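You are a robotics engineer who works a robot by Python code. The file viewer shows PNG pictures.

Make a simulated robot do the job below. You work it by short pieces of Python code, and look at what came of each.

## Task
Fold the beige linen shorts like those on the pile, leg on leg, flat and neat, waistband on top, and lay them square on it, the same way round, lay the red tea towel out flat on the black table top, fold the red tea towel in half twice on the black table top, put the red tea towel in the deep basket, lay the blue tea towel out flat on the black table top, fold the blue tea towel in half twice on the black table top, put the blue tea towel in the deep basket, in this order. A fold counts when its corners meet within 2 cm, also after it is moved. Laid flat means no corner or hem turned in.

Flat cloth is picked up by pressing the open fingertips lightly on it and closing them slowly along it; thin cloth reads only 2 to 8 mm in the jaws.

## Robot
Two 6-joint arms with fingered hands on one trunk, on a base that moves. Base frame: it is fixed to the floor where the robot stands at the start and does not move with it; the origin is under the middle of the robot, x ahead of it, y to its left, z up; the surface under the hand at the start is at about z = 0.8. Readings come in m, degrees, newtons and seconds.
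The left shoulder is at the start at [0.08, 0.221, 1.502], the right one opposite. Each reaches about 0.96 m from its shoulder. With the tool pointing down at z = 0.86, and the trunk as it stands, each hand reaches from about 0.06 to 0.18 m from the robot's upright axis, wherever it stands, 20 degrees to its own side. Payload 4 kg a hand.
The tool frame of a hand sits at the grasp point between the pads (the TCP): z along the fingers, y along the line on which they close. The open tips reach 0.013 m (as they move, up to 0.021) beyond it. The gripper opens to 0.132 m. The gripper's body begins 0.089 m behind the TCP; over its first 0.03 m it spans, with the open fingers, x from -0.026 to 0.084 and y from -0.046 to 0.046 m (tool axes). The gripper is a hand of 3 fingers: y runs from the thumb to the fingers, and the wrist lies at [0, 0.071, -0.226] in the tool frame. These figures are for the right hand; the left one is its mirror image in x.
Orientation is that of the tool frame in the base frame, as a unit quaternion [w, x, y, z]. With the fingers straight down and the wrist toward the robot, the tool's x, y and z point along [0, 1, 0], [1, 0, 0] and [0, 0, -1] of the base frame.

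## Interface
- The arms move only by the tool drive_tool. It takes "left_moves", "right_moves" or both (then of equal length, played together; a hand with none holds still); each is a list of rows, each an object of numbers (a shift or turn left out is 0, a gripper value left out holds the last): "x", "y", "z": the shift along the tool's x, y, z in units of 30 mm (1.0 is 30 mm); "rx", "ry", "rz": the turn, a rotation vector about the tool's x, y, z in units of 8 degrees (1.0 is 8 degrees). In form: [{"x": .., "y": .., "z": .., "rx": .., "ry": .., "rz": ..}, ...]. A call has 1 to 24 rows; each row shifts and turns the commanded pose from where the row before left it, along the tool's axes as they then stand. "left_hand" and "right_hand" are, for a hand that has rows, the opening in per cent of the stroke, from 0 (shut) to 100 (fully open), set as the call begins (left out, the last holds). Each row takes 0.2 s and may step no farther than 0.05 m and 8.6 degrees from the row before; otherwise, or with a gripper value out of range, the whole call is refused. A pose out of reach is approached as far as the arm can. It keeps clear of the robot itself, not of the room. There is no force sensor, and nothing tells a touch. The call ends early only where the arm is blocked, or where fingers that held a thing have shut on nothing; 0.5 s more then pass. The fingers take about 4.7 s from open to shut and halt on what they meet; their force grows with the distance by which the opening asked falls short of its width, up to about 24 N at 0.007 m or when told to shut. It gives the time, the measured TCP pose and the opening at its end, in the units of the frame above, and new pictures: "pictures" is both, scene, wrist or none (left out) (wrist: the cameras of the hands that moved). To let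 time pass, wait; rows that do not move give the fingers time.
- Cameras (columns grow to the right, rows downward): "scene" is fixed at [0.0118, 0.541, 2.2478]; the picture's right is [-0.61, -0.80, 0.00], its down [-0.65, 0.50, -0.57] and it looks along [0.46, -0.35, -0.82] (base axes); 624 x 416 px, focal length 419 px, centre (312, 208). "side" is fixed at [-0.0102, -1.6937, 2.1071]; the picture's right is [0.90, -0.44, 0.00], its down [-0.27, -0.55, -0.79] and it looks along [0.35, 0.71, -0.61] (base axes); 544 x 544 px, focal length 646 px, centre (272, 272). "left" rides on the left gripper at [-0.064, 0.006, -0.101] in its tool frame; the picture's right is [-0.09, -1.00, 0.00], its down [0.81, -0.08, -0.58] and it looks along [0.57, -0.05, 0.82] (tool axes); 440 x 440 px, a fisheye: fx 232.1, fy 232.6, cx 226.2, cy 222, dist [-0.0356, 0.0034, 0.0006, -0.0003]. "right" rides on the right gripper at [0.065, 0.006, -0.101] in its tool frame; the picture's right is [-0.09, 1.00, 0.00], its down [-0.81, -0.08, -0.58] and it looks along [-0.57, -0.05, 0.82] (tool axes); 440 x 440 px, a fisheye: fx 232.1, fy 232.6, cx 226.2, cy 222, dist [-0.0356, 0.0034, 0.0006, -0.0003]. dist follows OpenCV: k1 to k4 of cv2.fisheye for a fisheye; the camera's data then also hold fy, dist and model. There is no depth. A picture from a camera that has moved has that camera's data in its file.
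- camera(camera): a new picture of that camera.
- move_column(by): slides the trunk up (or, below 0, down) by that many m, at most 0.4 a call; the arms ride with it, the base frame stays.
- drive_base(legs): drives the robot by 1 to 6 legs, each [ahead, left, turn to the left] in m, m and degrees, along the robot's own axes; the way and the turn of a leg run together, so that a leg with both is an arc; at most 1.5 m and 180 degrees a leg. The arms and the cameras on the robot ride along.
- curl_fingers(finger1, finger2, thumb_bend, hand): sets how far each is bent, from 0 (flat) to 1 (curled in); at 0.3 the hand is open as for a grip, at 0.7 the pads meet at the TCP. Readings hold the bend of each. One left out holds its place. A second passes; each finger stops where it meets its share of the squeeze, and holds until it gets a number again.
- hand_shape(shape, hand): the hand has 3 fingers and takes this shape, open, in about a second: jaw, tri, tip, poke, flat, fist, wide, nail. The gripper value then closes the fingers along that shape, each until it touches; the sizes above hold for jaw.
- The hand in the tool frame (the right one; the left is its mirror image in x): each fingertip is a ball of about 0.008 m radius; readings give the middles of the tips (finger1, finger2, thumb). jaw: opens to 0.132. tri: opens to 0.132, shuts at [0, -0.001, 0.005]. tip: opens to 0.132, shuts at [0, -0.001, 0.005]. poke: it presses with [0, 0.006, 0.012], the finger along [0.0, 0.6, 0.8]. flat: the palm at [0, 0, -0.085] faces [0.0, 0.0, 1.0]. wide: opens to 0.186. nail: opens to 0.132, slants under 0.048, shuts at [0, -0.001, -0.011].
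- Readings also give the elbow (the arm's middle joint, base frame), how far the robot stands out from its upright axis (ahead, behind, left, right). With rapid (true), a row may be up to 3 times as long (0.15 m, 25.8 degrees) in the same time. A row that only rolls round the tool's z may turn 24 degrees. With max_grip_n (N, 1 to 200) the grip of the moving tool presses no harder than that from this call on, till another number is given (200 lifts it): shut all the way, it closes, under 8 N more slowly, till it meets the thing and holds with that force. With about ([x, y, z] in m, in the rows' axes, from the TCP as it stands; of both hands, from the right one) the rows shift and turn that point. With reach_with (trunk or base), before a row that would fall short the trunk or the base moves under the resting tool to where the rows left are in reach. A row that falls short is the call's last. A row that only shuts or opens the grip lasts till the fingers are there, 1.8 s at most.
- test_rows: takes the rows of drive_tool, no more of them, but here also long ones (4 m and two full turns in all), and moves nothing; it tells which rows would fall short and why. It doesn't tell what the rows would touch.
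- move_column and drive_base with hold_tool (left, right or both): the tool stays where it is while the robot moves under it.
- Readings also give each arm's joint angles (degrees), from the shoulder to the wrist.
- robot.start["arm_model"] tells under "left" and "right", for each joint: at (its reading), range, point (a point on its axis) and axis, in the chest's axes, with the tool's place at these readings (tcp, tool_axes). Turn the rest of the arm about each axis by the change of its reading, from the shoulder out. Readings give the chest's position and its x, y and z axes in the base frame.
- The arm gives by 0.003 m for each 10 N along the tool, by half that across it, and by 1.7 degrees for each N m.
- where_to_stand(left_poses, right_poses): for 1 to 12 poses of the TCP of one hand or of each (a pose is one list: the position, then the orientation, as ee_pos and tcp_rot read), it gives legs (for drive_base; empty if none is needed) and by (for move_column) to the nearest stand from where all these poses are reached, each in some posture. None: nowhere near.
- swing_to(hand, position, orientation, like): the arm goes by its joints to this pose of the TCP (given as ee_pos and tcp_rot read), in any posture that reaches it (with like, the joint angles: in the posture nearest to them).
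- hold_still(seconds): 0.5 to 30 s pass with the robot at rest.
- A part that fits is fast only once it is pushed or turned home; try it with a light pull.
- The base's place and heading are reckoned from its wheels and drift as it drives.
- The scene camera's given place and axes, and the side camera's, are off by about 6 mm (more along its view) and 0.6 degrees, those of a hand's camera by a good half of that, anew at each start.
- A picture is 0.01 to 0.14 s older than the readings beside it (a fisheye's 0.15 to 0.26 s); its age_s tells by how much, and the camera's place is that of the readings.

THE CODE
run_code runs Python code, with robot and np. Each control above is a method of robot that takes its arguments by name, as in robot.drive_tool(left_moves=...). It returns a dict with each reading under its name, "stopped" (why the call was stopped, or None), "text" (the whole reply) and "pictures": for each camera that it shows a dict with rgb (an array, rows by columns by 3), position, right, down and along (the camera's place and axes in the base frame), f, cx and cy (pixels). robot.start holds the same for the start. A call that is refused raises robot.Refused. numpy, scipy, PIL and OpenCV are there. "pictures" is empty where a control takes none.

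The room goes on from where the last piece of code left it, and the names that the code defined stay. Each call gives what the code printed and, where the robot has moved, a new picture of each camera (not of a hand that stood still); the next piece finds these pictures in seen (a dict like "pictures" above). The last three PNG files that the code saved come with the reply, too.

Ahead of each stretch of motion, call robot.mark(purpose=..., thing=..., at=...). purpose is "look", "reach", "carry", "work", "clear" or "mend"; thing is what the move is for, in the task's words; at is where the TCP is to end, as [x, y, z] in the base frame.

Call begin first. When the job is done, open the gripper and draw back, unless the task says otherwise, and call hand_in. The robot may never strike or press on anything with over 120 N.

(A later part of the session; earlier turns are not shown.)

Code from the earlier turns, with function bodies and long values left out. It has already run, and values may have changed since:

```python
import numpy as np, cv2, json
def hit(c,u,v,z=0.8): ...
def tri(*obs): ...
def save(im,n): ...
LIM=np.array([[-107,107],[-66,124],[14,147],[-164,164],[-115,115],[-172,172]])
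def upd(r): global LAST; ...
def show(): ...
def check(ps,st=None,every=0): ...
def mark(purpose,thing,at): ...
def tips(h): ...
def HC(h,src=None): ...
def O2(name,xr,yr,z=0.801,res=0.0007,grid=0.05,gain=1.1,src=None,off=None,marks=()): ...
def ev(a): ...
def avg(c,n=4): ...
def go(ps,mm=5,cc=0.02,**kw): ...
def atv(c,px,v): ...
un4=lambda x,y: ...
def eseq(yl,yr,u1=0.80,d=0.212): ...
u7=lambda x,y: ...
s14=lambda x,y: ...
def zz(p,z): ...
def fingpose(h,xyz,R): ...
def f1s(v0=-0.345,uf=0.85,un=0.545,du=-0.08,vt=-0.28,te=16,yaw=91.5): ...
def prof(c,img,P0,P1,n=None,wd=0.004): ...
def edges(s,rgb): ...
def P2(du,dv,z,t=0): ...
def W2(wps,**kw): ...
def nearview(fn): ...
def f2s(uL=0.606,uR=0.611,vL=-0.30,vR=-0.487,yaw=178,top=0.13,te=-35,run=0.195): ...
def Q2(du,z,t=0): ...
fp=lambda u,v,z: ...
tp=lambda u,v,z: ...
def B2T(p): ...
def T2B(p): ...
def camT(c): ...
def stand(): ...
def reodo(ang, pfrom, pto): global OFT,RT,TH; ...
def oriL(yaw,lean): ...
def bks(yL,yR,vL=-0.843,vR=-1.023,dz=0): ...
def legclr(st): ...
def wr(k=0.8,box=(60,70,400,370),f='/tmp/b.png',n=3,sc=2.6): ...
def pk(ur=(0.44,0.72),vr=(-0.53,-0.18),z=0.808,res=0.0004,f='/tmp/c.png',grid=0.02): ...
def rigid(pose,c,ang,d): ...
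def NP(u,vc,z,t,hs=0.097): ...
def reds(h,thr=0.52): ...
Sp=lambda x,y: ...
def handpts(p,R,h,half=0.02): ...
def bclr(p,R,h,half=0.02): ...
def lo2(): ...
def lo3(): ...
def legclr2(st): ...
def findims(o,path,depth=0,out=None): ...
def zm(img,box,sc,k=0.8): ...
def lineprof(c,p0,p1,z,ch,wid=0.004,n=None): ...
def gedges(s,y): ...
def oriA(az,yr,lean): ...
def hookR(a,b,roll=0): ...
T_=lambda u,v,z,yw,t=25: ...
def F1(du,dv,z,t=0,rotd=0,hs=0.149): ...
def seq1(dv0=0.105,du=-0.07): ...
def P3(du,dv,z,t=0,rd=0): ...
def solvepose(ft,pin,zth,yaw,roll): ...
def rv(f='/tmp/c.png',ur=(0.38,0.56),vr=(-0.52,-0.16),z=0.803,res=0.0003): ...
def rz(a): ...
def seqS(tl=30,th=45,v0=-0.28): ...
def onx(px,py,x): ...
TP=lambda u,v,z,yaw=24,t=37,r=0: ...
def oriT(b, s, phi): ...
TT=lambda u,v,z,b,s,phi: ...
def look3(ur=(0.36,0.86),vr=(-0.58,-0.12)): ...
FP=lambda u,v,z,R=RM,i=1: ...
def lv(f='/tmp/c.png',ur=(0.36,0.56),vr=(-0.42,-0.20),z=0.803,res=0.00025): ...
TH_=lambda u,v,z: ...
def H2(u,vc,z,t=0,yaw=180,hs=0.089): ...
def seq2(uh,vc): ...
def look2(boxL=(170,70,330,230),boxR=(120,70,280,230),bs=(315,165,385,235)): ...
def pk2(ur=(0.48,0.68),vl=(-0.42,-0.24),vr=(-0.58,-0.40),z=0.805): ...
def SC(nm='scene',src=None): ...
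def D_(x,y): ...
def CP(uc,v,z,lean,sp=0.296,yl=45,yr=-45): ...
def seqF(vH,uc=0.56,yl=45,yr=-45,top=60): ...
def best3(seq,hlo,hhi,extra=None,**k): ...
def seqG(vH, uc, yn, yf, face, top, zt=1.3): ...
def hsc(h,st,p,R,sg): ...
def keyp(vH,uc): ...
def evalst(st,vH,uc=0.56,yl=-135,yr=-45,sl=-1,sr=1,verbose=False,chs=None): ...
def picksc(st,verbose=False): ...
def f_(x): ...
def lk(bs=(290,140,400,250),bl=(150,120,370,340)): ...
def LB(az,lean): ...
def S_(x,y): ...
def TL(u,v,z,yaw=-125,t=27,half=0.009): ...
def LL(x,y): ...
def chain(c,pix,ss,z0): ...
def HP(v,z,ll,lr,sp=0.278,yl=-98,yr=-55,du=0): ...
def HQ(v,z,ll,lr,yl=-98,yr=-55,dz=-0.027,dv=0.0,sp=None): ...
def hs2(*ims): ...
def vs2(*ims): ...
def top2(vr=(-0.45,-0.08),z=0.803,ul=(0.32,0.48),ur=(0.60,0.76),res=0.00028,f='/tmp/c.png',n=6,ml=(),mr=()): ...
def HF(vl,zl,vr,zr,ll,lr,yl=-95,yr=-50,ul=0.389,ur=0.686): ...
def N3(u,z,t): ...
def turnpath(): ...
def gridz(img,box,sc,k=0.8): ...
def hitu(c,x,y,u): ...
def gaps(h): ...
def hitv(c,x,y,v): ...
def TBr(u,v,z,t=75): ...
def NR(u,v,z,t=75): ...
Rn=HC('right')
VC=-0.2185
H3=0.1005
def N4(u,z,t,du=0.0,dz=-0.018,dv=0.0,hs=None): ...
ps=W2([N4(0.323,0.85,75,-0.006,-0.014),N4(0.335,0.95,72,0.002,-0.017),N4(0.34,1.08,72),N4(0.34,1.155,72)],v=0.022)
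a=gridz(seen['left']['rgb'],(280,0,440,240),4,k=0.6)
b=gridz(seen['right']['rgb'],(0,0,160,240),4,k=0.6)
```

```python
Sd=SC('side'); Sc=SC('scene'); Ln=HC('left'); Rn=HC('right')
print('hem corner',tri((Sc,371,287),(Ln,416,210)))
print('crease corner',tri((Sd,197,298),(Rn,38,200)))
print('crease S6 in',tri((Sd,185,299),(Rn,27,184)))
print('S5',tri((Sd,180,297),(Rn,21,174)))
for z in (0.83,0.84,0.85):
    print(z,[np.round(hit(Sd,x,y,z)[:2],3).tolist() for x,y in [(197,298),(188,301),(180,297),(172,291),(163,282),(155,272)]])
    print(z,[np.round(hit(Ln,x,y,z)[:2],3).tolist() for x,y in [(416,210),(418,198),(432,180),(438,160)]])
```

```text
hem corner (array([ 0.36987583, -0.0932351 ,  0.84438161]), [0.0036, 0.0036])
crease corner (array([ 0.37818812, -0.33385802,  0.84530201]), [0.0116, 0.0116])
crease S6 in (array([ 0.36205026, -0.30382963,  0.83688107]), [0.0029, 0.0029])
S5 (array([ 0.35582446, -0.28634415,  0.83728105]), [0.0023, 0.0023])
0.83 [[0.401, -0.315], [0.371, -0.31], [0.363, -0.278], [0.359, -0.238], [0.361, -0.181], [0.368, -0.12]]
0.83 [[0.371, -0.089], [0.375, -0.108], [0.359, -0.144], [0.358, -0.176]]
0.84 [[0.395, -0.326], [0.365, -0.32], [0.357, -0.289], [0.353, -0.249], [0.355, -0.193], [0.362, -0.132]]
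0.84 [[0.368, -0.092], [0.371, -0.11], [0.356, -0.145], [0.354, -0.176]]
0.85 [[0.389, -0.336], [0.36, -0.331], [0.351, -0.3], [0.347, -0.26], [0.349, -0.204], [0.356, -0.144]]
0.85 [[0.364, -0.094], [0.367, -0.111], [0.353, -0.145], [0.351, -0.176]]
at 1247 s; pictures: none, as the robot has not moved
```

```python
mark('work','second fold of the blue tea towel: lay the lower half',[0.52,-0.118,1.035])
ps=W2([N4(0.352,1.120,70),N4(0.40,1.105,66,0.002),N4(0.45,1.083,62,0.003,-0.0178),N4(0.52,1.035,57,0.004,-0.0175)],v=0.014)
print(check(W2([N4(0.352,1.120,70),N4(0.40,1.105,66),N4(0.45,1.083,62),N4(0.52,1.035,57),N4(0.60,0.965,52),N4(0.555,0.955,48),N4(0.475,0.90,42),N4(0.405,0.824,36,0.018,0)])))
go(ps); upd(robot.hold_still(seconds=0.5)); show(); print(gaps('left'),gaps('right'))
for c in ('side','scene','left','right'): avg(c,5)
save(hs2(zm(seen['side']['rgb'],(140,190,270,330),6.5,0.8),zm(seen['scene']['rgb'],(320,185,440,310),7.3,0.8)),'/tmp/c.png')
a=gridz(seen['left']['rgb'],(260,0,440,280),3.5,k=0.6); b=gridz(seen['right']['rgb'],(0,0,180,280),3.5,k=0.6)
save(hs2(a,b),'/tmp/b.png')
```

```text
rows 17 margin (12.4, 'left', 0, [-14.0, -3.0, 135.0, -1.0, -100.0, 6.0]) clear (0.131, 14) jump 14 minj4 53
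(12.4, 0.131, np.float64(14.410484553591594))
rows 19 margin (10.9, 'left', 0, [-14.0, -3.0, 136.0, -1.0, -101.0, 6.0]) clear (0.132, 18) jump 3 minj4 85
t 1251.7 stand [-0.219, -0.237, 0.3, 1.453]
left [0.5198, -0.1178, 1.0345] (-7.1, 57.6, -2.4) cmd-meas [0.2, -0.2, 0.5] w 0.0035 bend [0.76, 0.76, 0.69] q [-8.0, 22.7, 0.0, 89.7, 3.9, -94.4, 2.6]
right [0.5241, -0.318, 1.0173] (6.8, 57.5, 2.3) cmd-meas [-0.1, -1.0, 0.2] w 0.003 bend [0.74, 0.75, 0.69] q [-11.9, 23.7, 0.0, 85.3, 2.4, -91.0, 6.2]
[0.0192 0.0191] [0.0183 0.0179]
at 1252 s; pictures: scene, right, left, side, c.png, b.png
```

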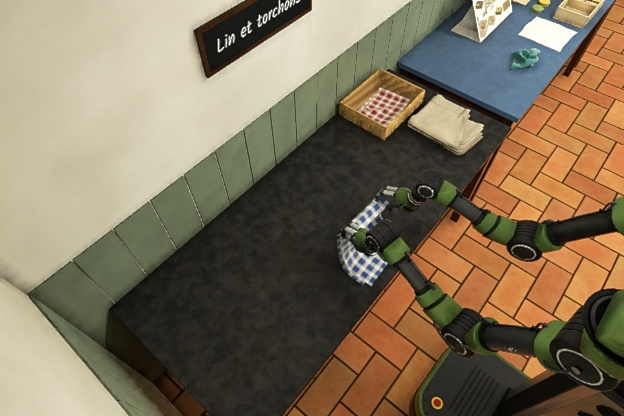

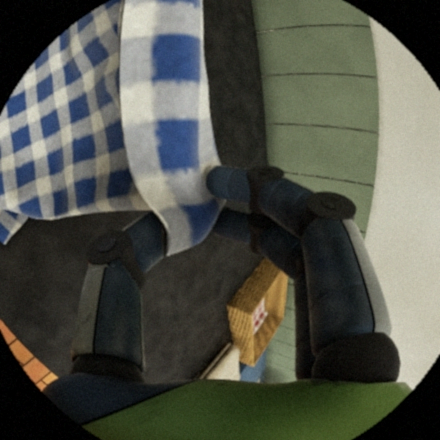

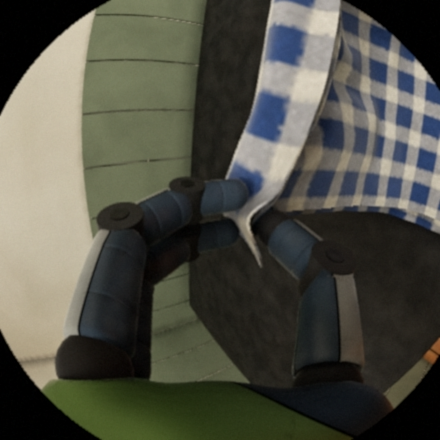

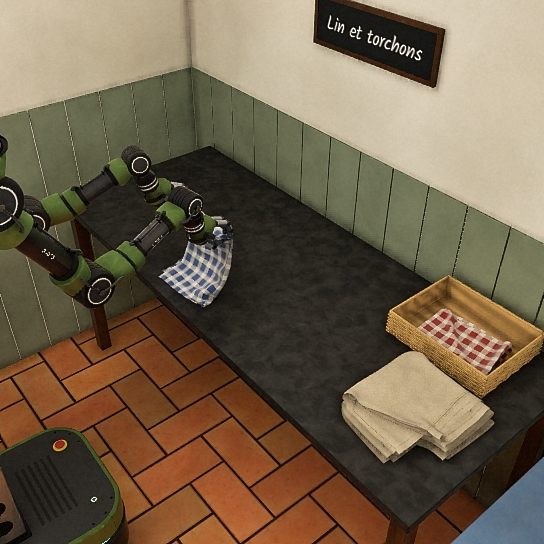

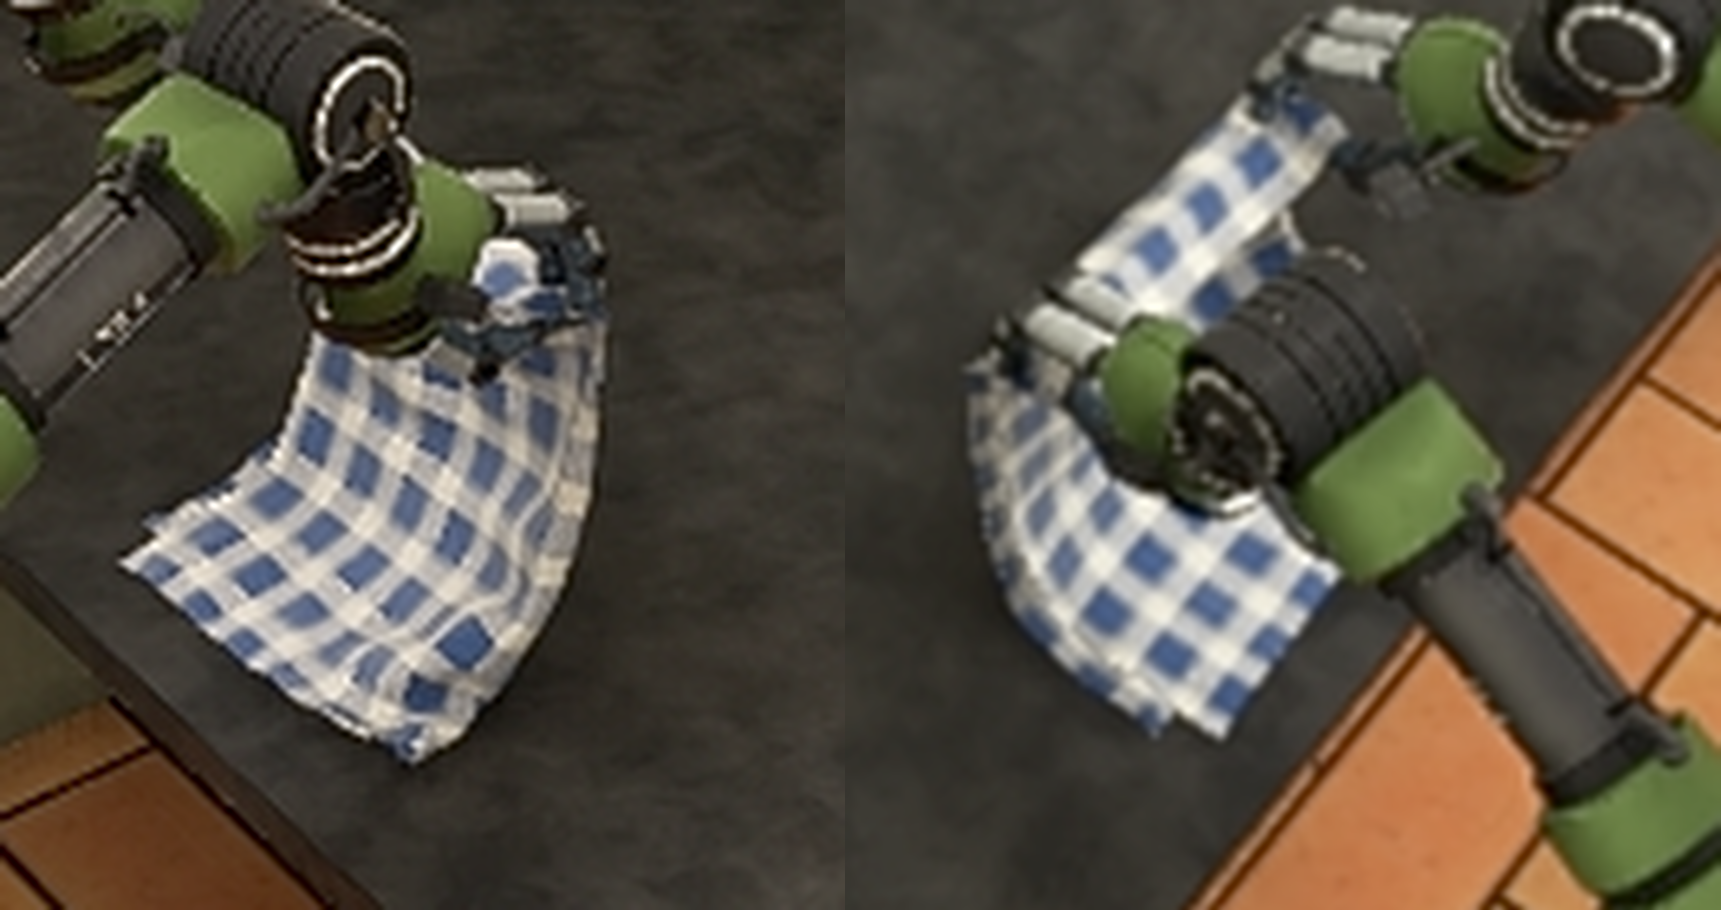

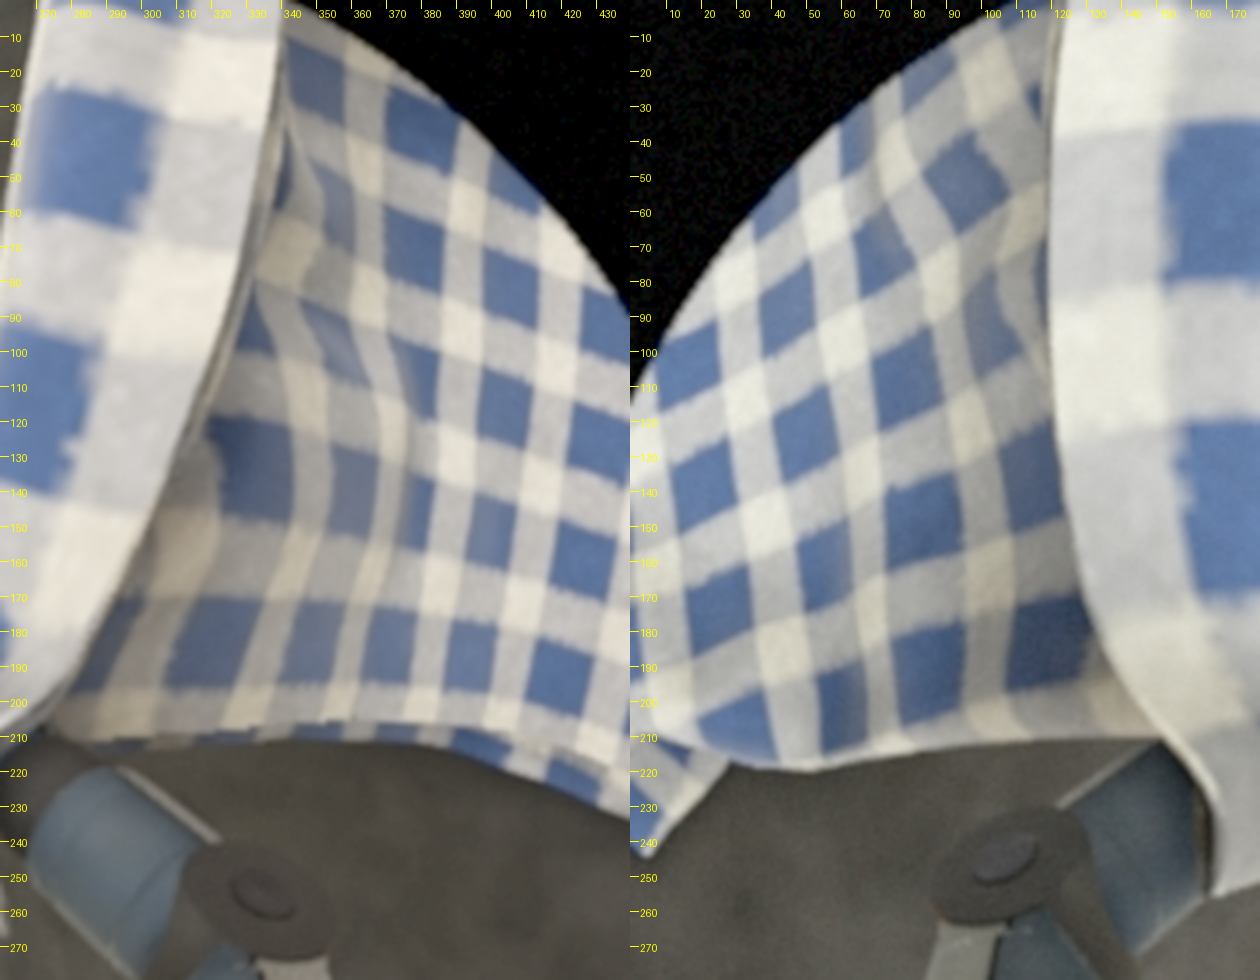

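```python
avg('side',12); avg('scene',12)
a=O2('side',(0.32,0.54),(-0.38,-0.05),z=0.803,res=0.0004,grid=0.02); b=O2('scene',(0.32,0.54),(-0.38,-0.05),z=0.803,res=0.0004,grid=0.02)
save(hs2(a,b),'/tmp/c.png')
save(hs2(zm(seen['side']['rgb'],(155,255,230,315),13,0.8),zm(seen['scene']['rgb'],(340,255,390,295),17,0.8)),'/tmp/b.png')
```

```text
at 1252 s; pictures: c.png, b.png
```

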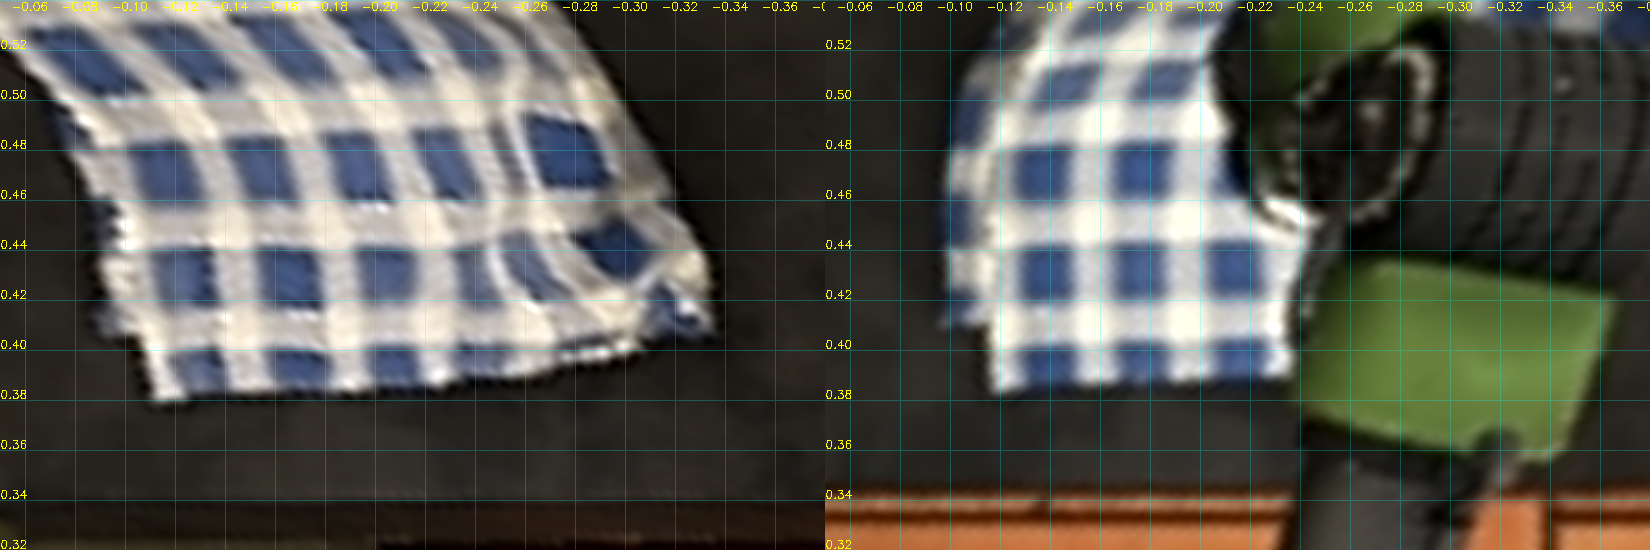

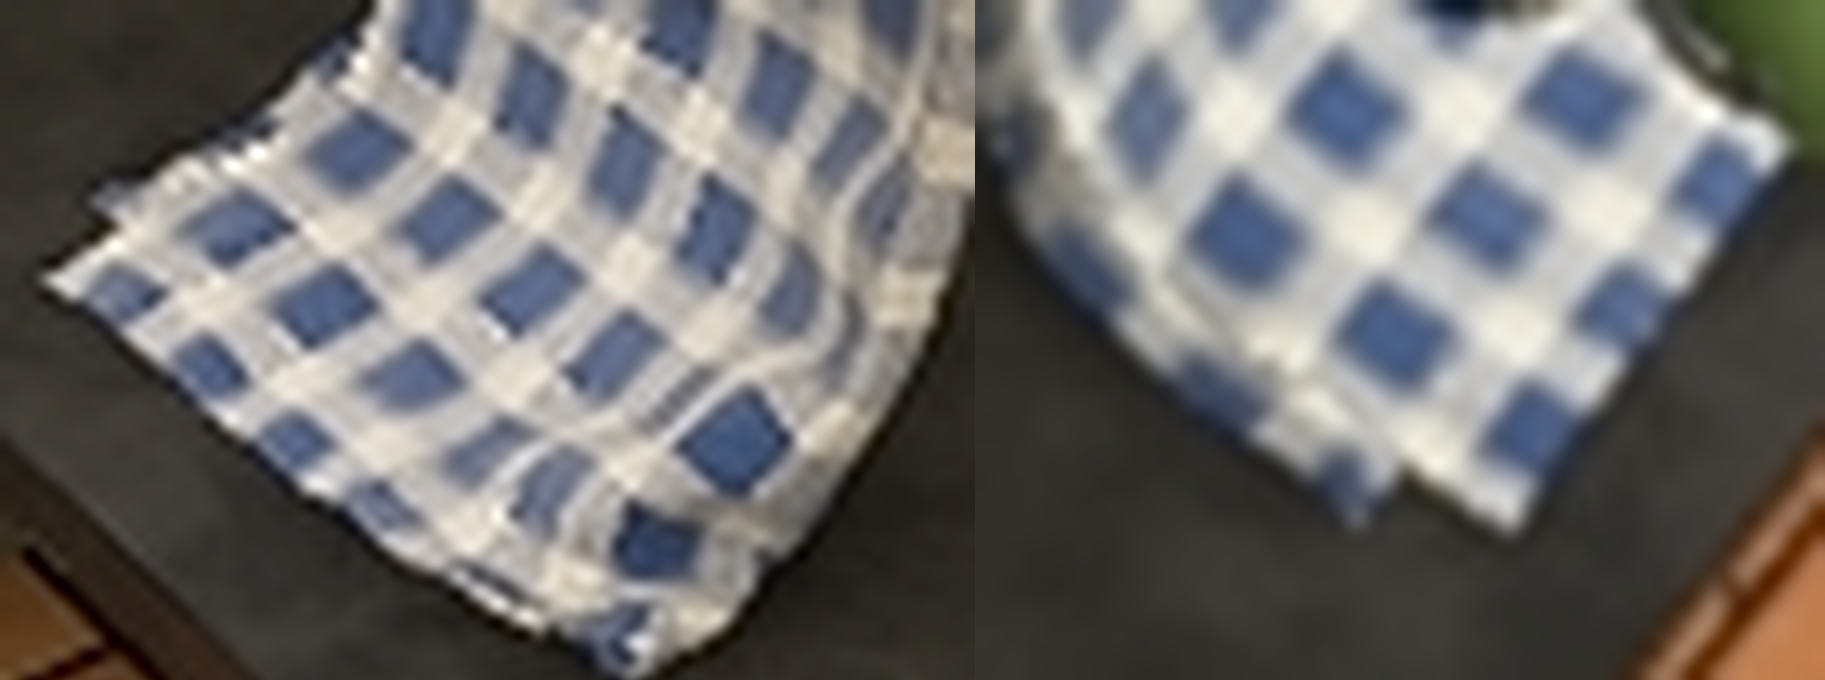

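```python
back=[N4(0.43,1.095,62),N4(0.36,1.132,62),N4(0.295,1.13,60),N4(0.272,1.09,60),N4(0.27,1.0,62),N4(0.275,0.96,64)]
print(check(W2(back,v=0.02),every=3))
for t in (52,56,66,70):
    print(t,check(W2([N4(0.43,1.095,62),N4(0.36,1.132,t),N4(0.295,1.13,t),N4(0.272,1.09,t),N4(0.27,1.0,62),N4(0.275,0.96,64)],v=0.02)))
print(LIM)
```

```text
0 {'left': [-8.0, 22.0, 91.0, 4.0, -95.0, 3.0], 'right': [-12.0, 22.0, 88.0, 2.0, -91.0, 6.0]} 0.132
3 {'left': [-9.0, 15.0, 105.0, 3.0, -100.0, 4.0], 'right': [-13.0, 15.0, 102.0, 1.0, -97.0, 8.0]} 0.132
6 {'left': [-11.0, 10.0, 118.0, 2.0, -105.0, 5.0], 'right': [-15.0, 9.0, 115.0, 0.0, -101.0, 9.0]} 0.132
9 {'left': [-12.0, 6.0, 129.0, 2.0, -112.0, 6.0], 'right': [-17.0, 5.0, 126.0, -1.0, -108.0, 11.0]} 0.132
12 {'left': [-14.0, -1.0, 138.0, 1.0, -115.0, 8.0], 'right': [-20.0, -2.0, 135.0, -1.0, -111.0, 14.0]} 0.132
15 {'left': [-16.0, -10.0, 140.0, 1.0, -109.0, 10.0], 'right': [-23.0, -10.0, 136.0, -2.0, -106.0, 16.0]} 0.132
18 {'left': [-16.0, -16.0, 134.0, 0.0, -96.0, 10.0], 'right': [-23.0, -15.0, 130.0, -3.0, -93.0, 17.0]} 0.132
21 {'left': [-17.0, -20.0, 126.0, -0.0, -82.0, 10.0], 'right': [-24.0, -18.0, 122.0, -3.0, -80.0, 18.0]} 0.132
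23 {'left': [-17.0, -20.0, 122.0, -1.0, -77.0, 10.0], 'right': [-24.0, -19.0, 118.0, -4.0, -75.0, 18.0]} 0.132
rows 24 margin (-0.9, 'left', 13, [-15.0, -3.0, 140.0, 1.0, -116.0, 9.0]) clear (0.132, 23) jump 5 minj4 88
(-0.9, 0.132, np.float64(5.064785928203463))
rows 24 margin (-12.3, 'left', 13, [-14.0, 3.0, 138.0, 4.0, -127.0, 11.0]) clear (0.132, 23) jump 8 minj4 88
52 (-12.3, 0.132, np.float64(7.529101665999875))
rows 24 margin (-6.8, 'left', 13, [-14.0, -0.0, 139.0, 2.0, -122.0, 10.0]) clear (0.132, 23) jump 6 minj4 88
56 (-6.8, 0.132, np.float64(5.948350238589555))
rows 24 margin (5.6, 'left', 14, [-17.0, -11.0, 141.0, -1.0, -103.0, 9.0]) clear (0.132, 23) jump 5 minj4 88
66 (5.6, 0.132, np.float64(5.064785928203463))
rows 24 margin (5.5, 'left', 14, [-17.0, -14.0, 141.0, -3.0, -96.0, 9.0]) clear (0.132, 23) jump 5 minj4 88
70 (5.5, 0.132, np.float64(5.064785928203463))
[[-107  107]
 [ -66  124]
 [  14  147]
 [-164  164]
 [-115  115]
 [-172  172]]
at 1252 s; pictures: none, as the robot has not moved
```

```python
mark('mend','blue tea towel: re-lay the lower half over the table edge',[0.272,-0.118,0.96])
ps=W2([N4(0.43,1.095,64),N4(0.36,1.132,69),N4(0.295,1.13,70),N4(0.272,1.09,70),N4(0.268,1.0,68),N4(0.272,0.96,66)],v=0.02)
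go(ps,mm=4); upd(robot.hold_still(seconds=0.5)); show(); print(gaps('left'),gaps('right'))
for c in ('side','scene','left','right'): avg(c,5)
save(hs2(zm(seen['side']['rgb'],(100,220,230,380),5.5,0.8),zm(seen['scene']['rgb'],(350,205,470,330),7,0.8)),'/tmp/c.png')
a=gridz(seen['left']['rgb'],(260,0,440,280),3.5,k=0.6); b=gridz(seen['right']['rgb'],(0,0,180,280),3.5,k=0.6)
save(hs2(a,b),'/tmp/b.png')
```

```text
rows 24 margin (5.6, 'left', 14, [-17.0, -14.0, 141.0, -3.0, -96.0, 9.0]) clear (0.132, 23) jump 5 minj4 88
t 1257.7 stand [-0.219, -0.237, 0.3, 1.453]
left [0.272, -0.1179, 0.9601] (-7.3, 66.2, -1.4) cmd-meas [-0.0, -0.1, -0.1] w 0.0034 bend [0.76, 0.76, 0.69] q [-16.8, -20.8, 0.0, 121.6, -1.0, -74.4, 10.3]
right [0.272, -0.3177, 0.942] (7.1, 66.0, 1.3) cmd-meas [0.0, -1.3, -0.0] w 0.003 bend [0.74, 0.75, 0.69] q [-24.6, -18.8, 0.0, 117.3, -5.0, -72.6, 18.7]
[0.0192 0.0191] [0.0183 0.0179]
at 1258 s; pictures: scene, right, left, side, c.png, b.png
```

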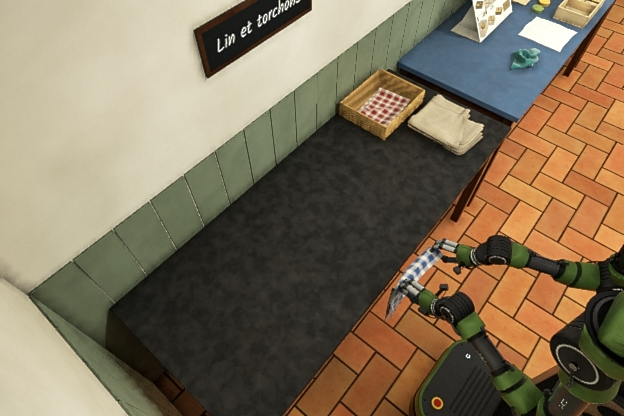

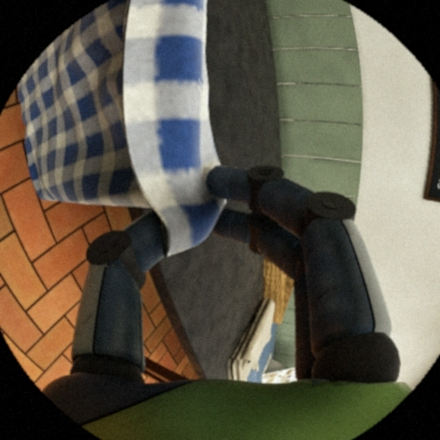

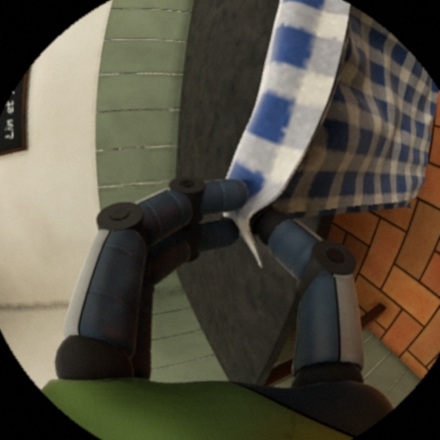

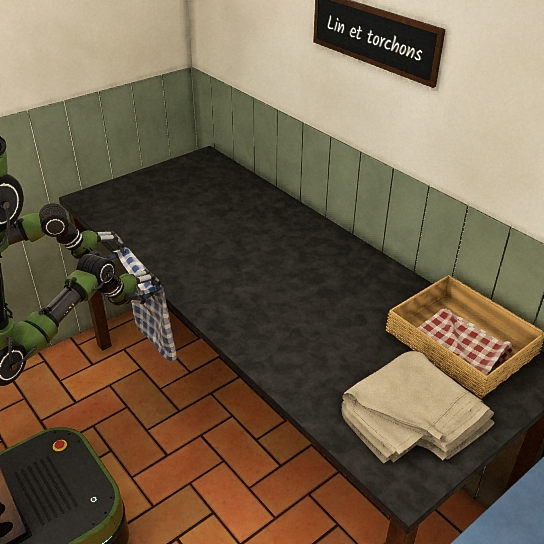

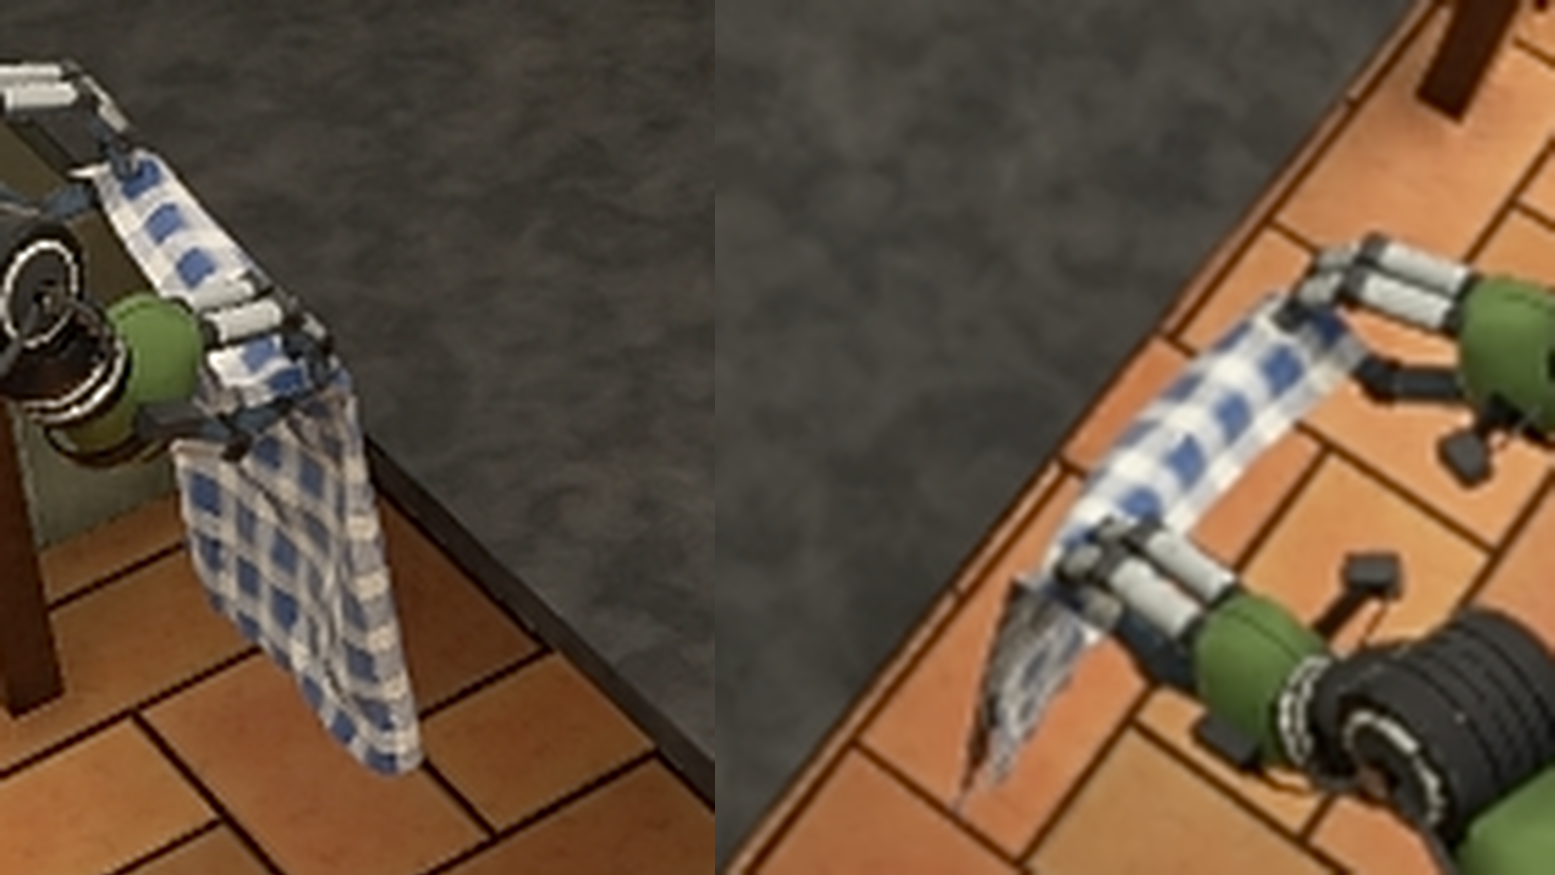

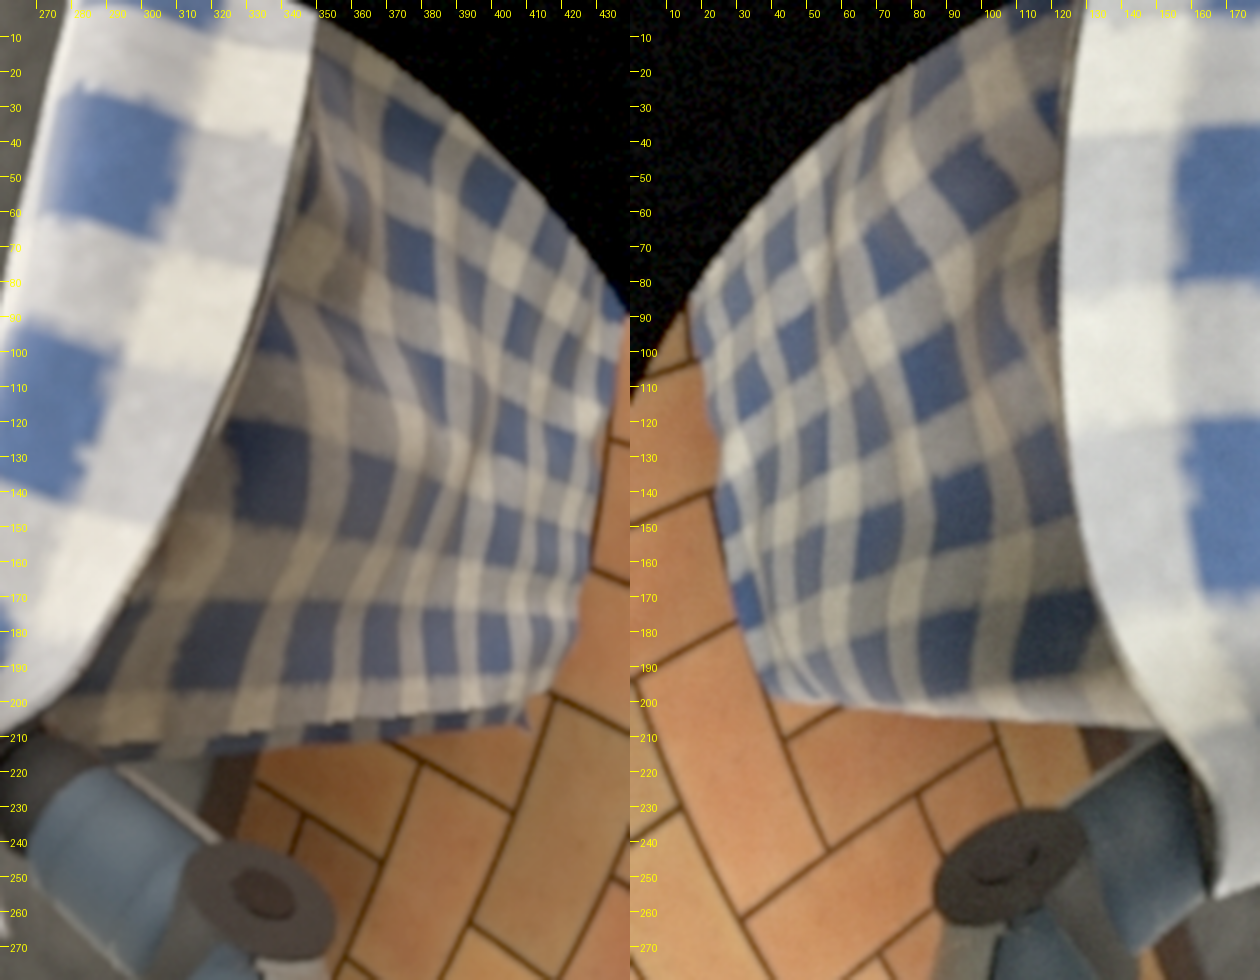

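```python
mark('work','second fold of the blue tea towel: lay the lower half',[0.60,-0.118,0.95])
ps=W2([N4(0.325,0.925,60,0.0,-0.018),N4(0.40,0.908,54,-0.009,-0.015),N4(0.48,0.915,50,-0.013,-0.012),N4(0.545,0.93,48,-0.012,-0.013)],v=0.014)
go(ps); show(); print(gaps('left'),gaps('right'))
for c in ('side','scene'): avg(c,8)
save(hs2(zm(seen['side']['rgb'],(135,225,265,335),7.5,0.8),zm(seen['scene']['rgb'],(320,200,440,310),7.5,0.8)),'/tmp/c.png')
```

```text
rows 23 margin (26.3, 'left', 0, [-17.0, -21.0, 121.0, -1.0, -74.0, 10.0]) clear (0.132, 22) jump 3 minj4 63
t 1263.0 stand [-0.219, -0.237, 0.3, 1.453]
left [0.5451, -0.1178, 0.9307] (-6.0, 48.6, -3.5) cmd-meas [-0.1, -0.2, -0.7] w 0.0035 bend [0.76, 0.76, 0.69] q [-7.3, 30.3, 0.0, 63.8, 5.1, -85.3, 1.6]
right [0.5332, -0.3179, 0.9174] (6.0, 48.5, 3.4) cmd-meas [-0.2, -1.1, -0.4] w 0.003 bend [0.74, 0.75, 0.69] q [-11.1, 29.3, 0.0, 63.2, 4.2, -83.5, 5.4]
[0.0194 0.0191] [0.0183 0.0179]
at 1264 s; pictures: scene, right, left, side, c.png
```

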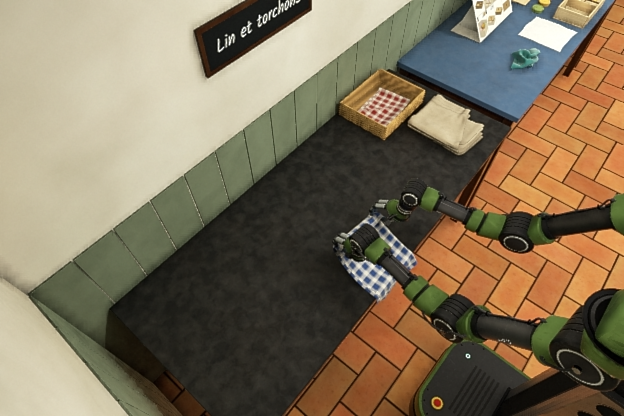

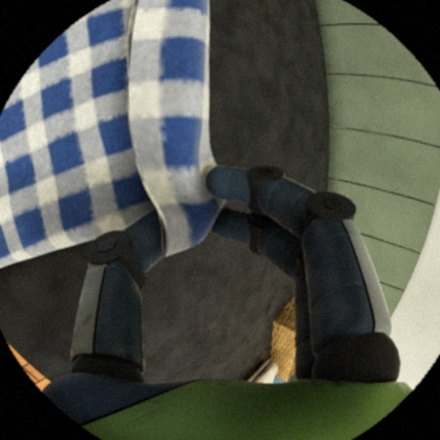

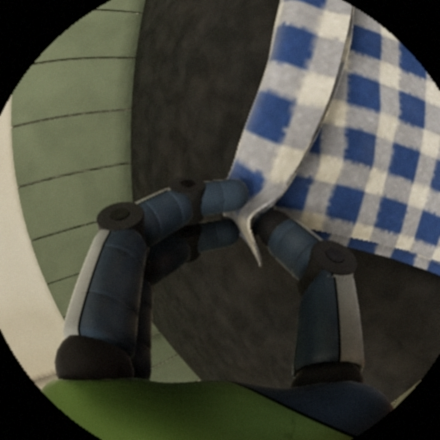

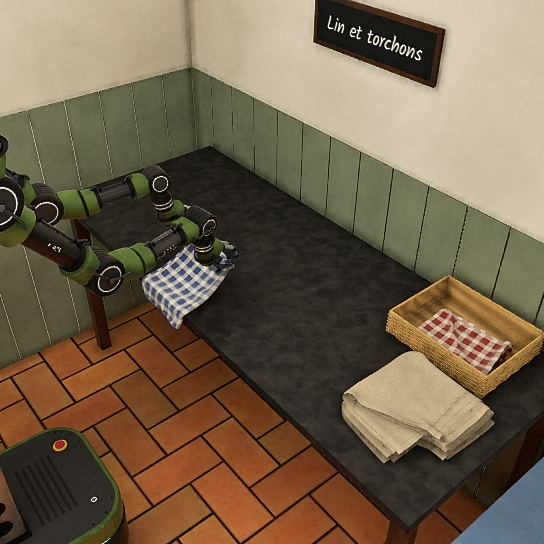

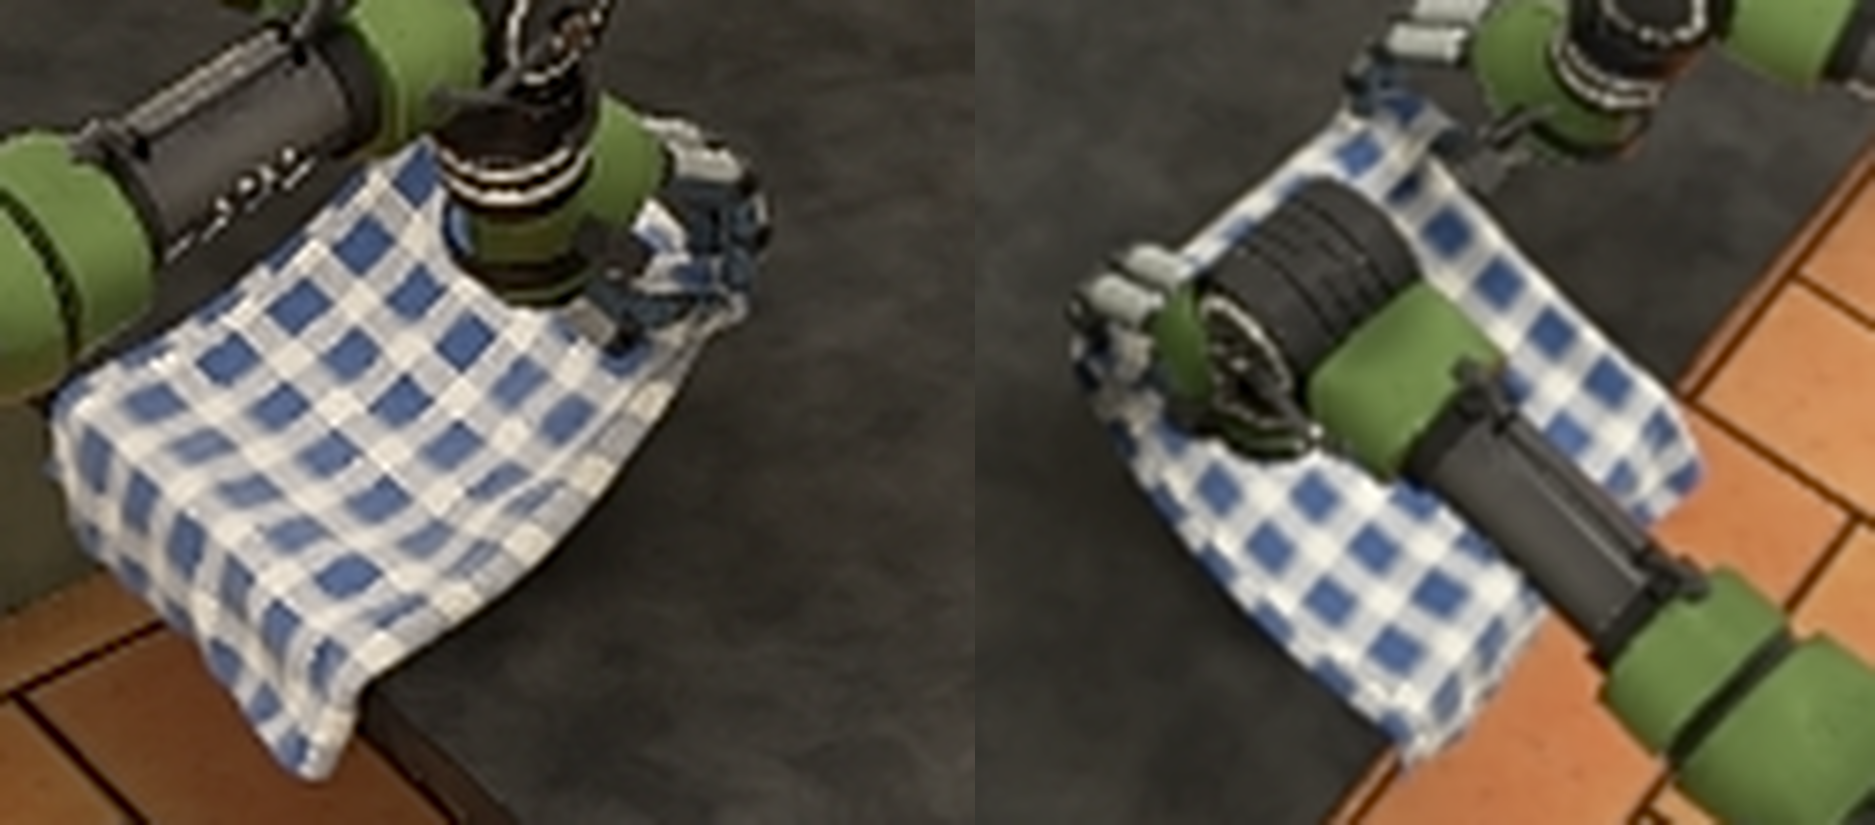

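```python
ps=W2([N4(0.605,0.953,48,-0.009,-0.0155)],v=0.011)
go(ps); upd(robot.hold_still(seconds=0.5)); show(); print(gaps('left'),gaps('right'))
for c in ('side','scene'): avg(c,10)
save(hs2(zm(seen['side']['rgb'],(140,220,270,330),7.5,0.8),zm(seen['scene']['rgb'],(305,195,425,305),7.5,0.8)),'/tmp/b.png')
a=O2('side',(0.30,0.54),(-0.38,-0.05),z=0.803,res=0.0004,grid=0.02); b=O2('scene',(0.30,0.54),(-0.38,-0.05),z=0.803,res=0.0004,grid=0.02)
save(hs2(a,b),'/tmp/c.png')
```

```text
rows 8 margin (28.6, 'right', 7, [-10.0, 43.0, 43.0, 5.0, -76.0, 4.0]) clear (0.132, 7) jump 3 minj4 43
t 1267.5 stand [-0.218, -0.237, 0.3, 1.453]
left [0.6047, -0.1177, 0.9539] (-6.0, 48.6, -3.5) cmd-meas [0.3, -0.3, -0.9] w 0.0035 bend [0.76, 0.76, 0.69] q [-6.6, 42.9, 0.0, 45.9, 5.2, -80.0, 0.4]
right [0.597, -0.3175, 0.9371] (6.0, 48.5, 3.4) cmd-meas [-1.0, -1.5, 0.4] w 0.003 bend [0.74, 0.75, 0.69] q [-10.0, 43.0, 0.0, 42.8, 4.5, -76.9, 3.8]
[0.0194 0.0191] [0.0183 0.0179]
at 1268 s; pictures: scene, right, left, side, b.png, c.png
```

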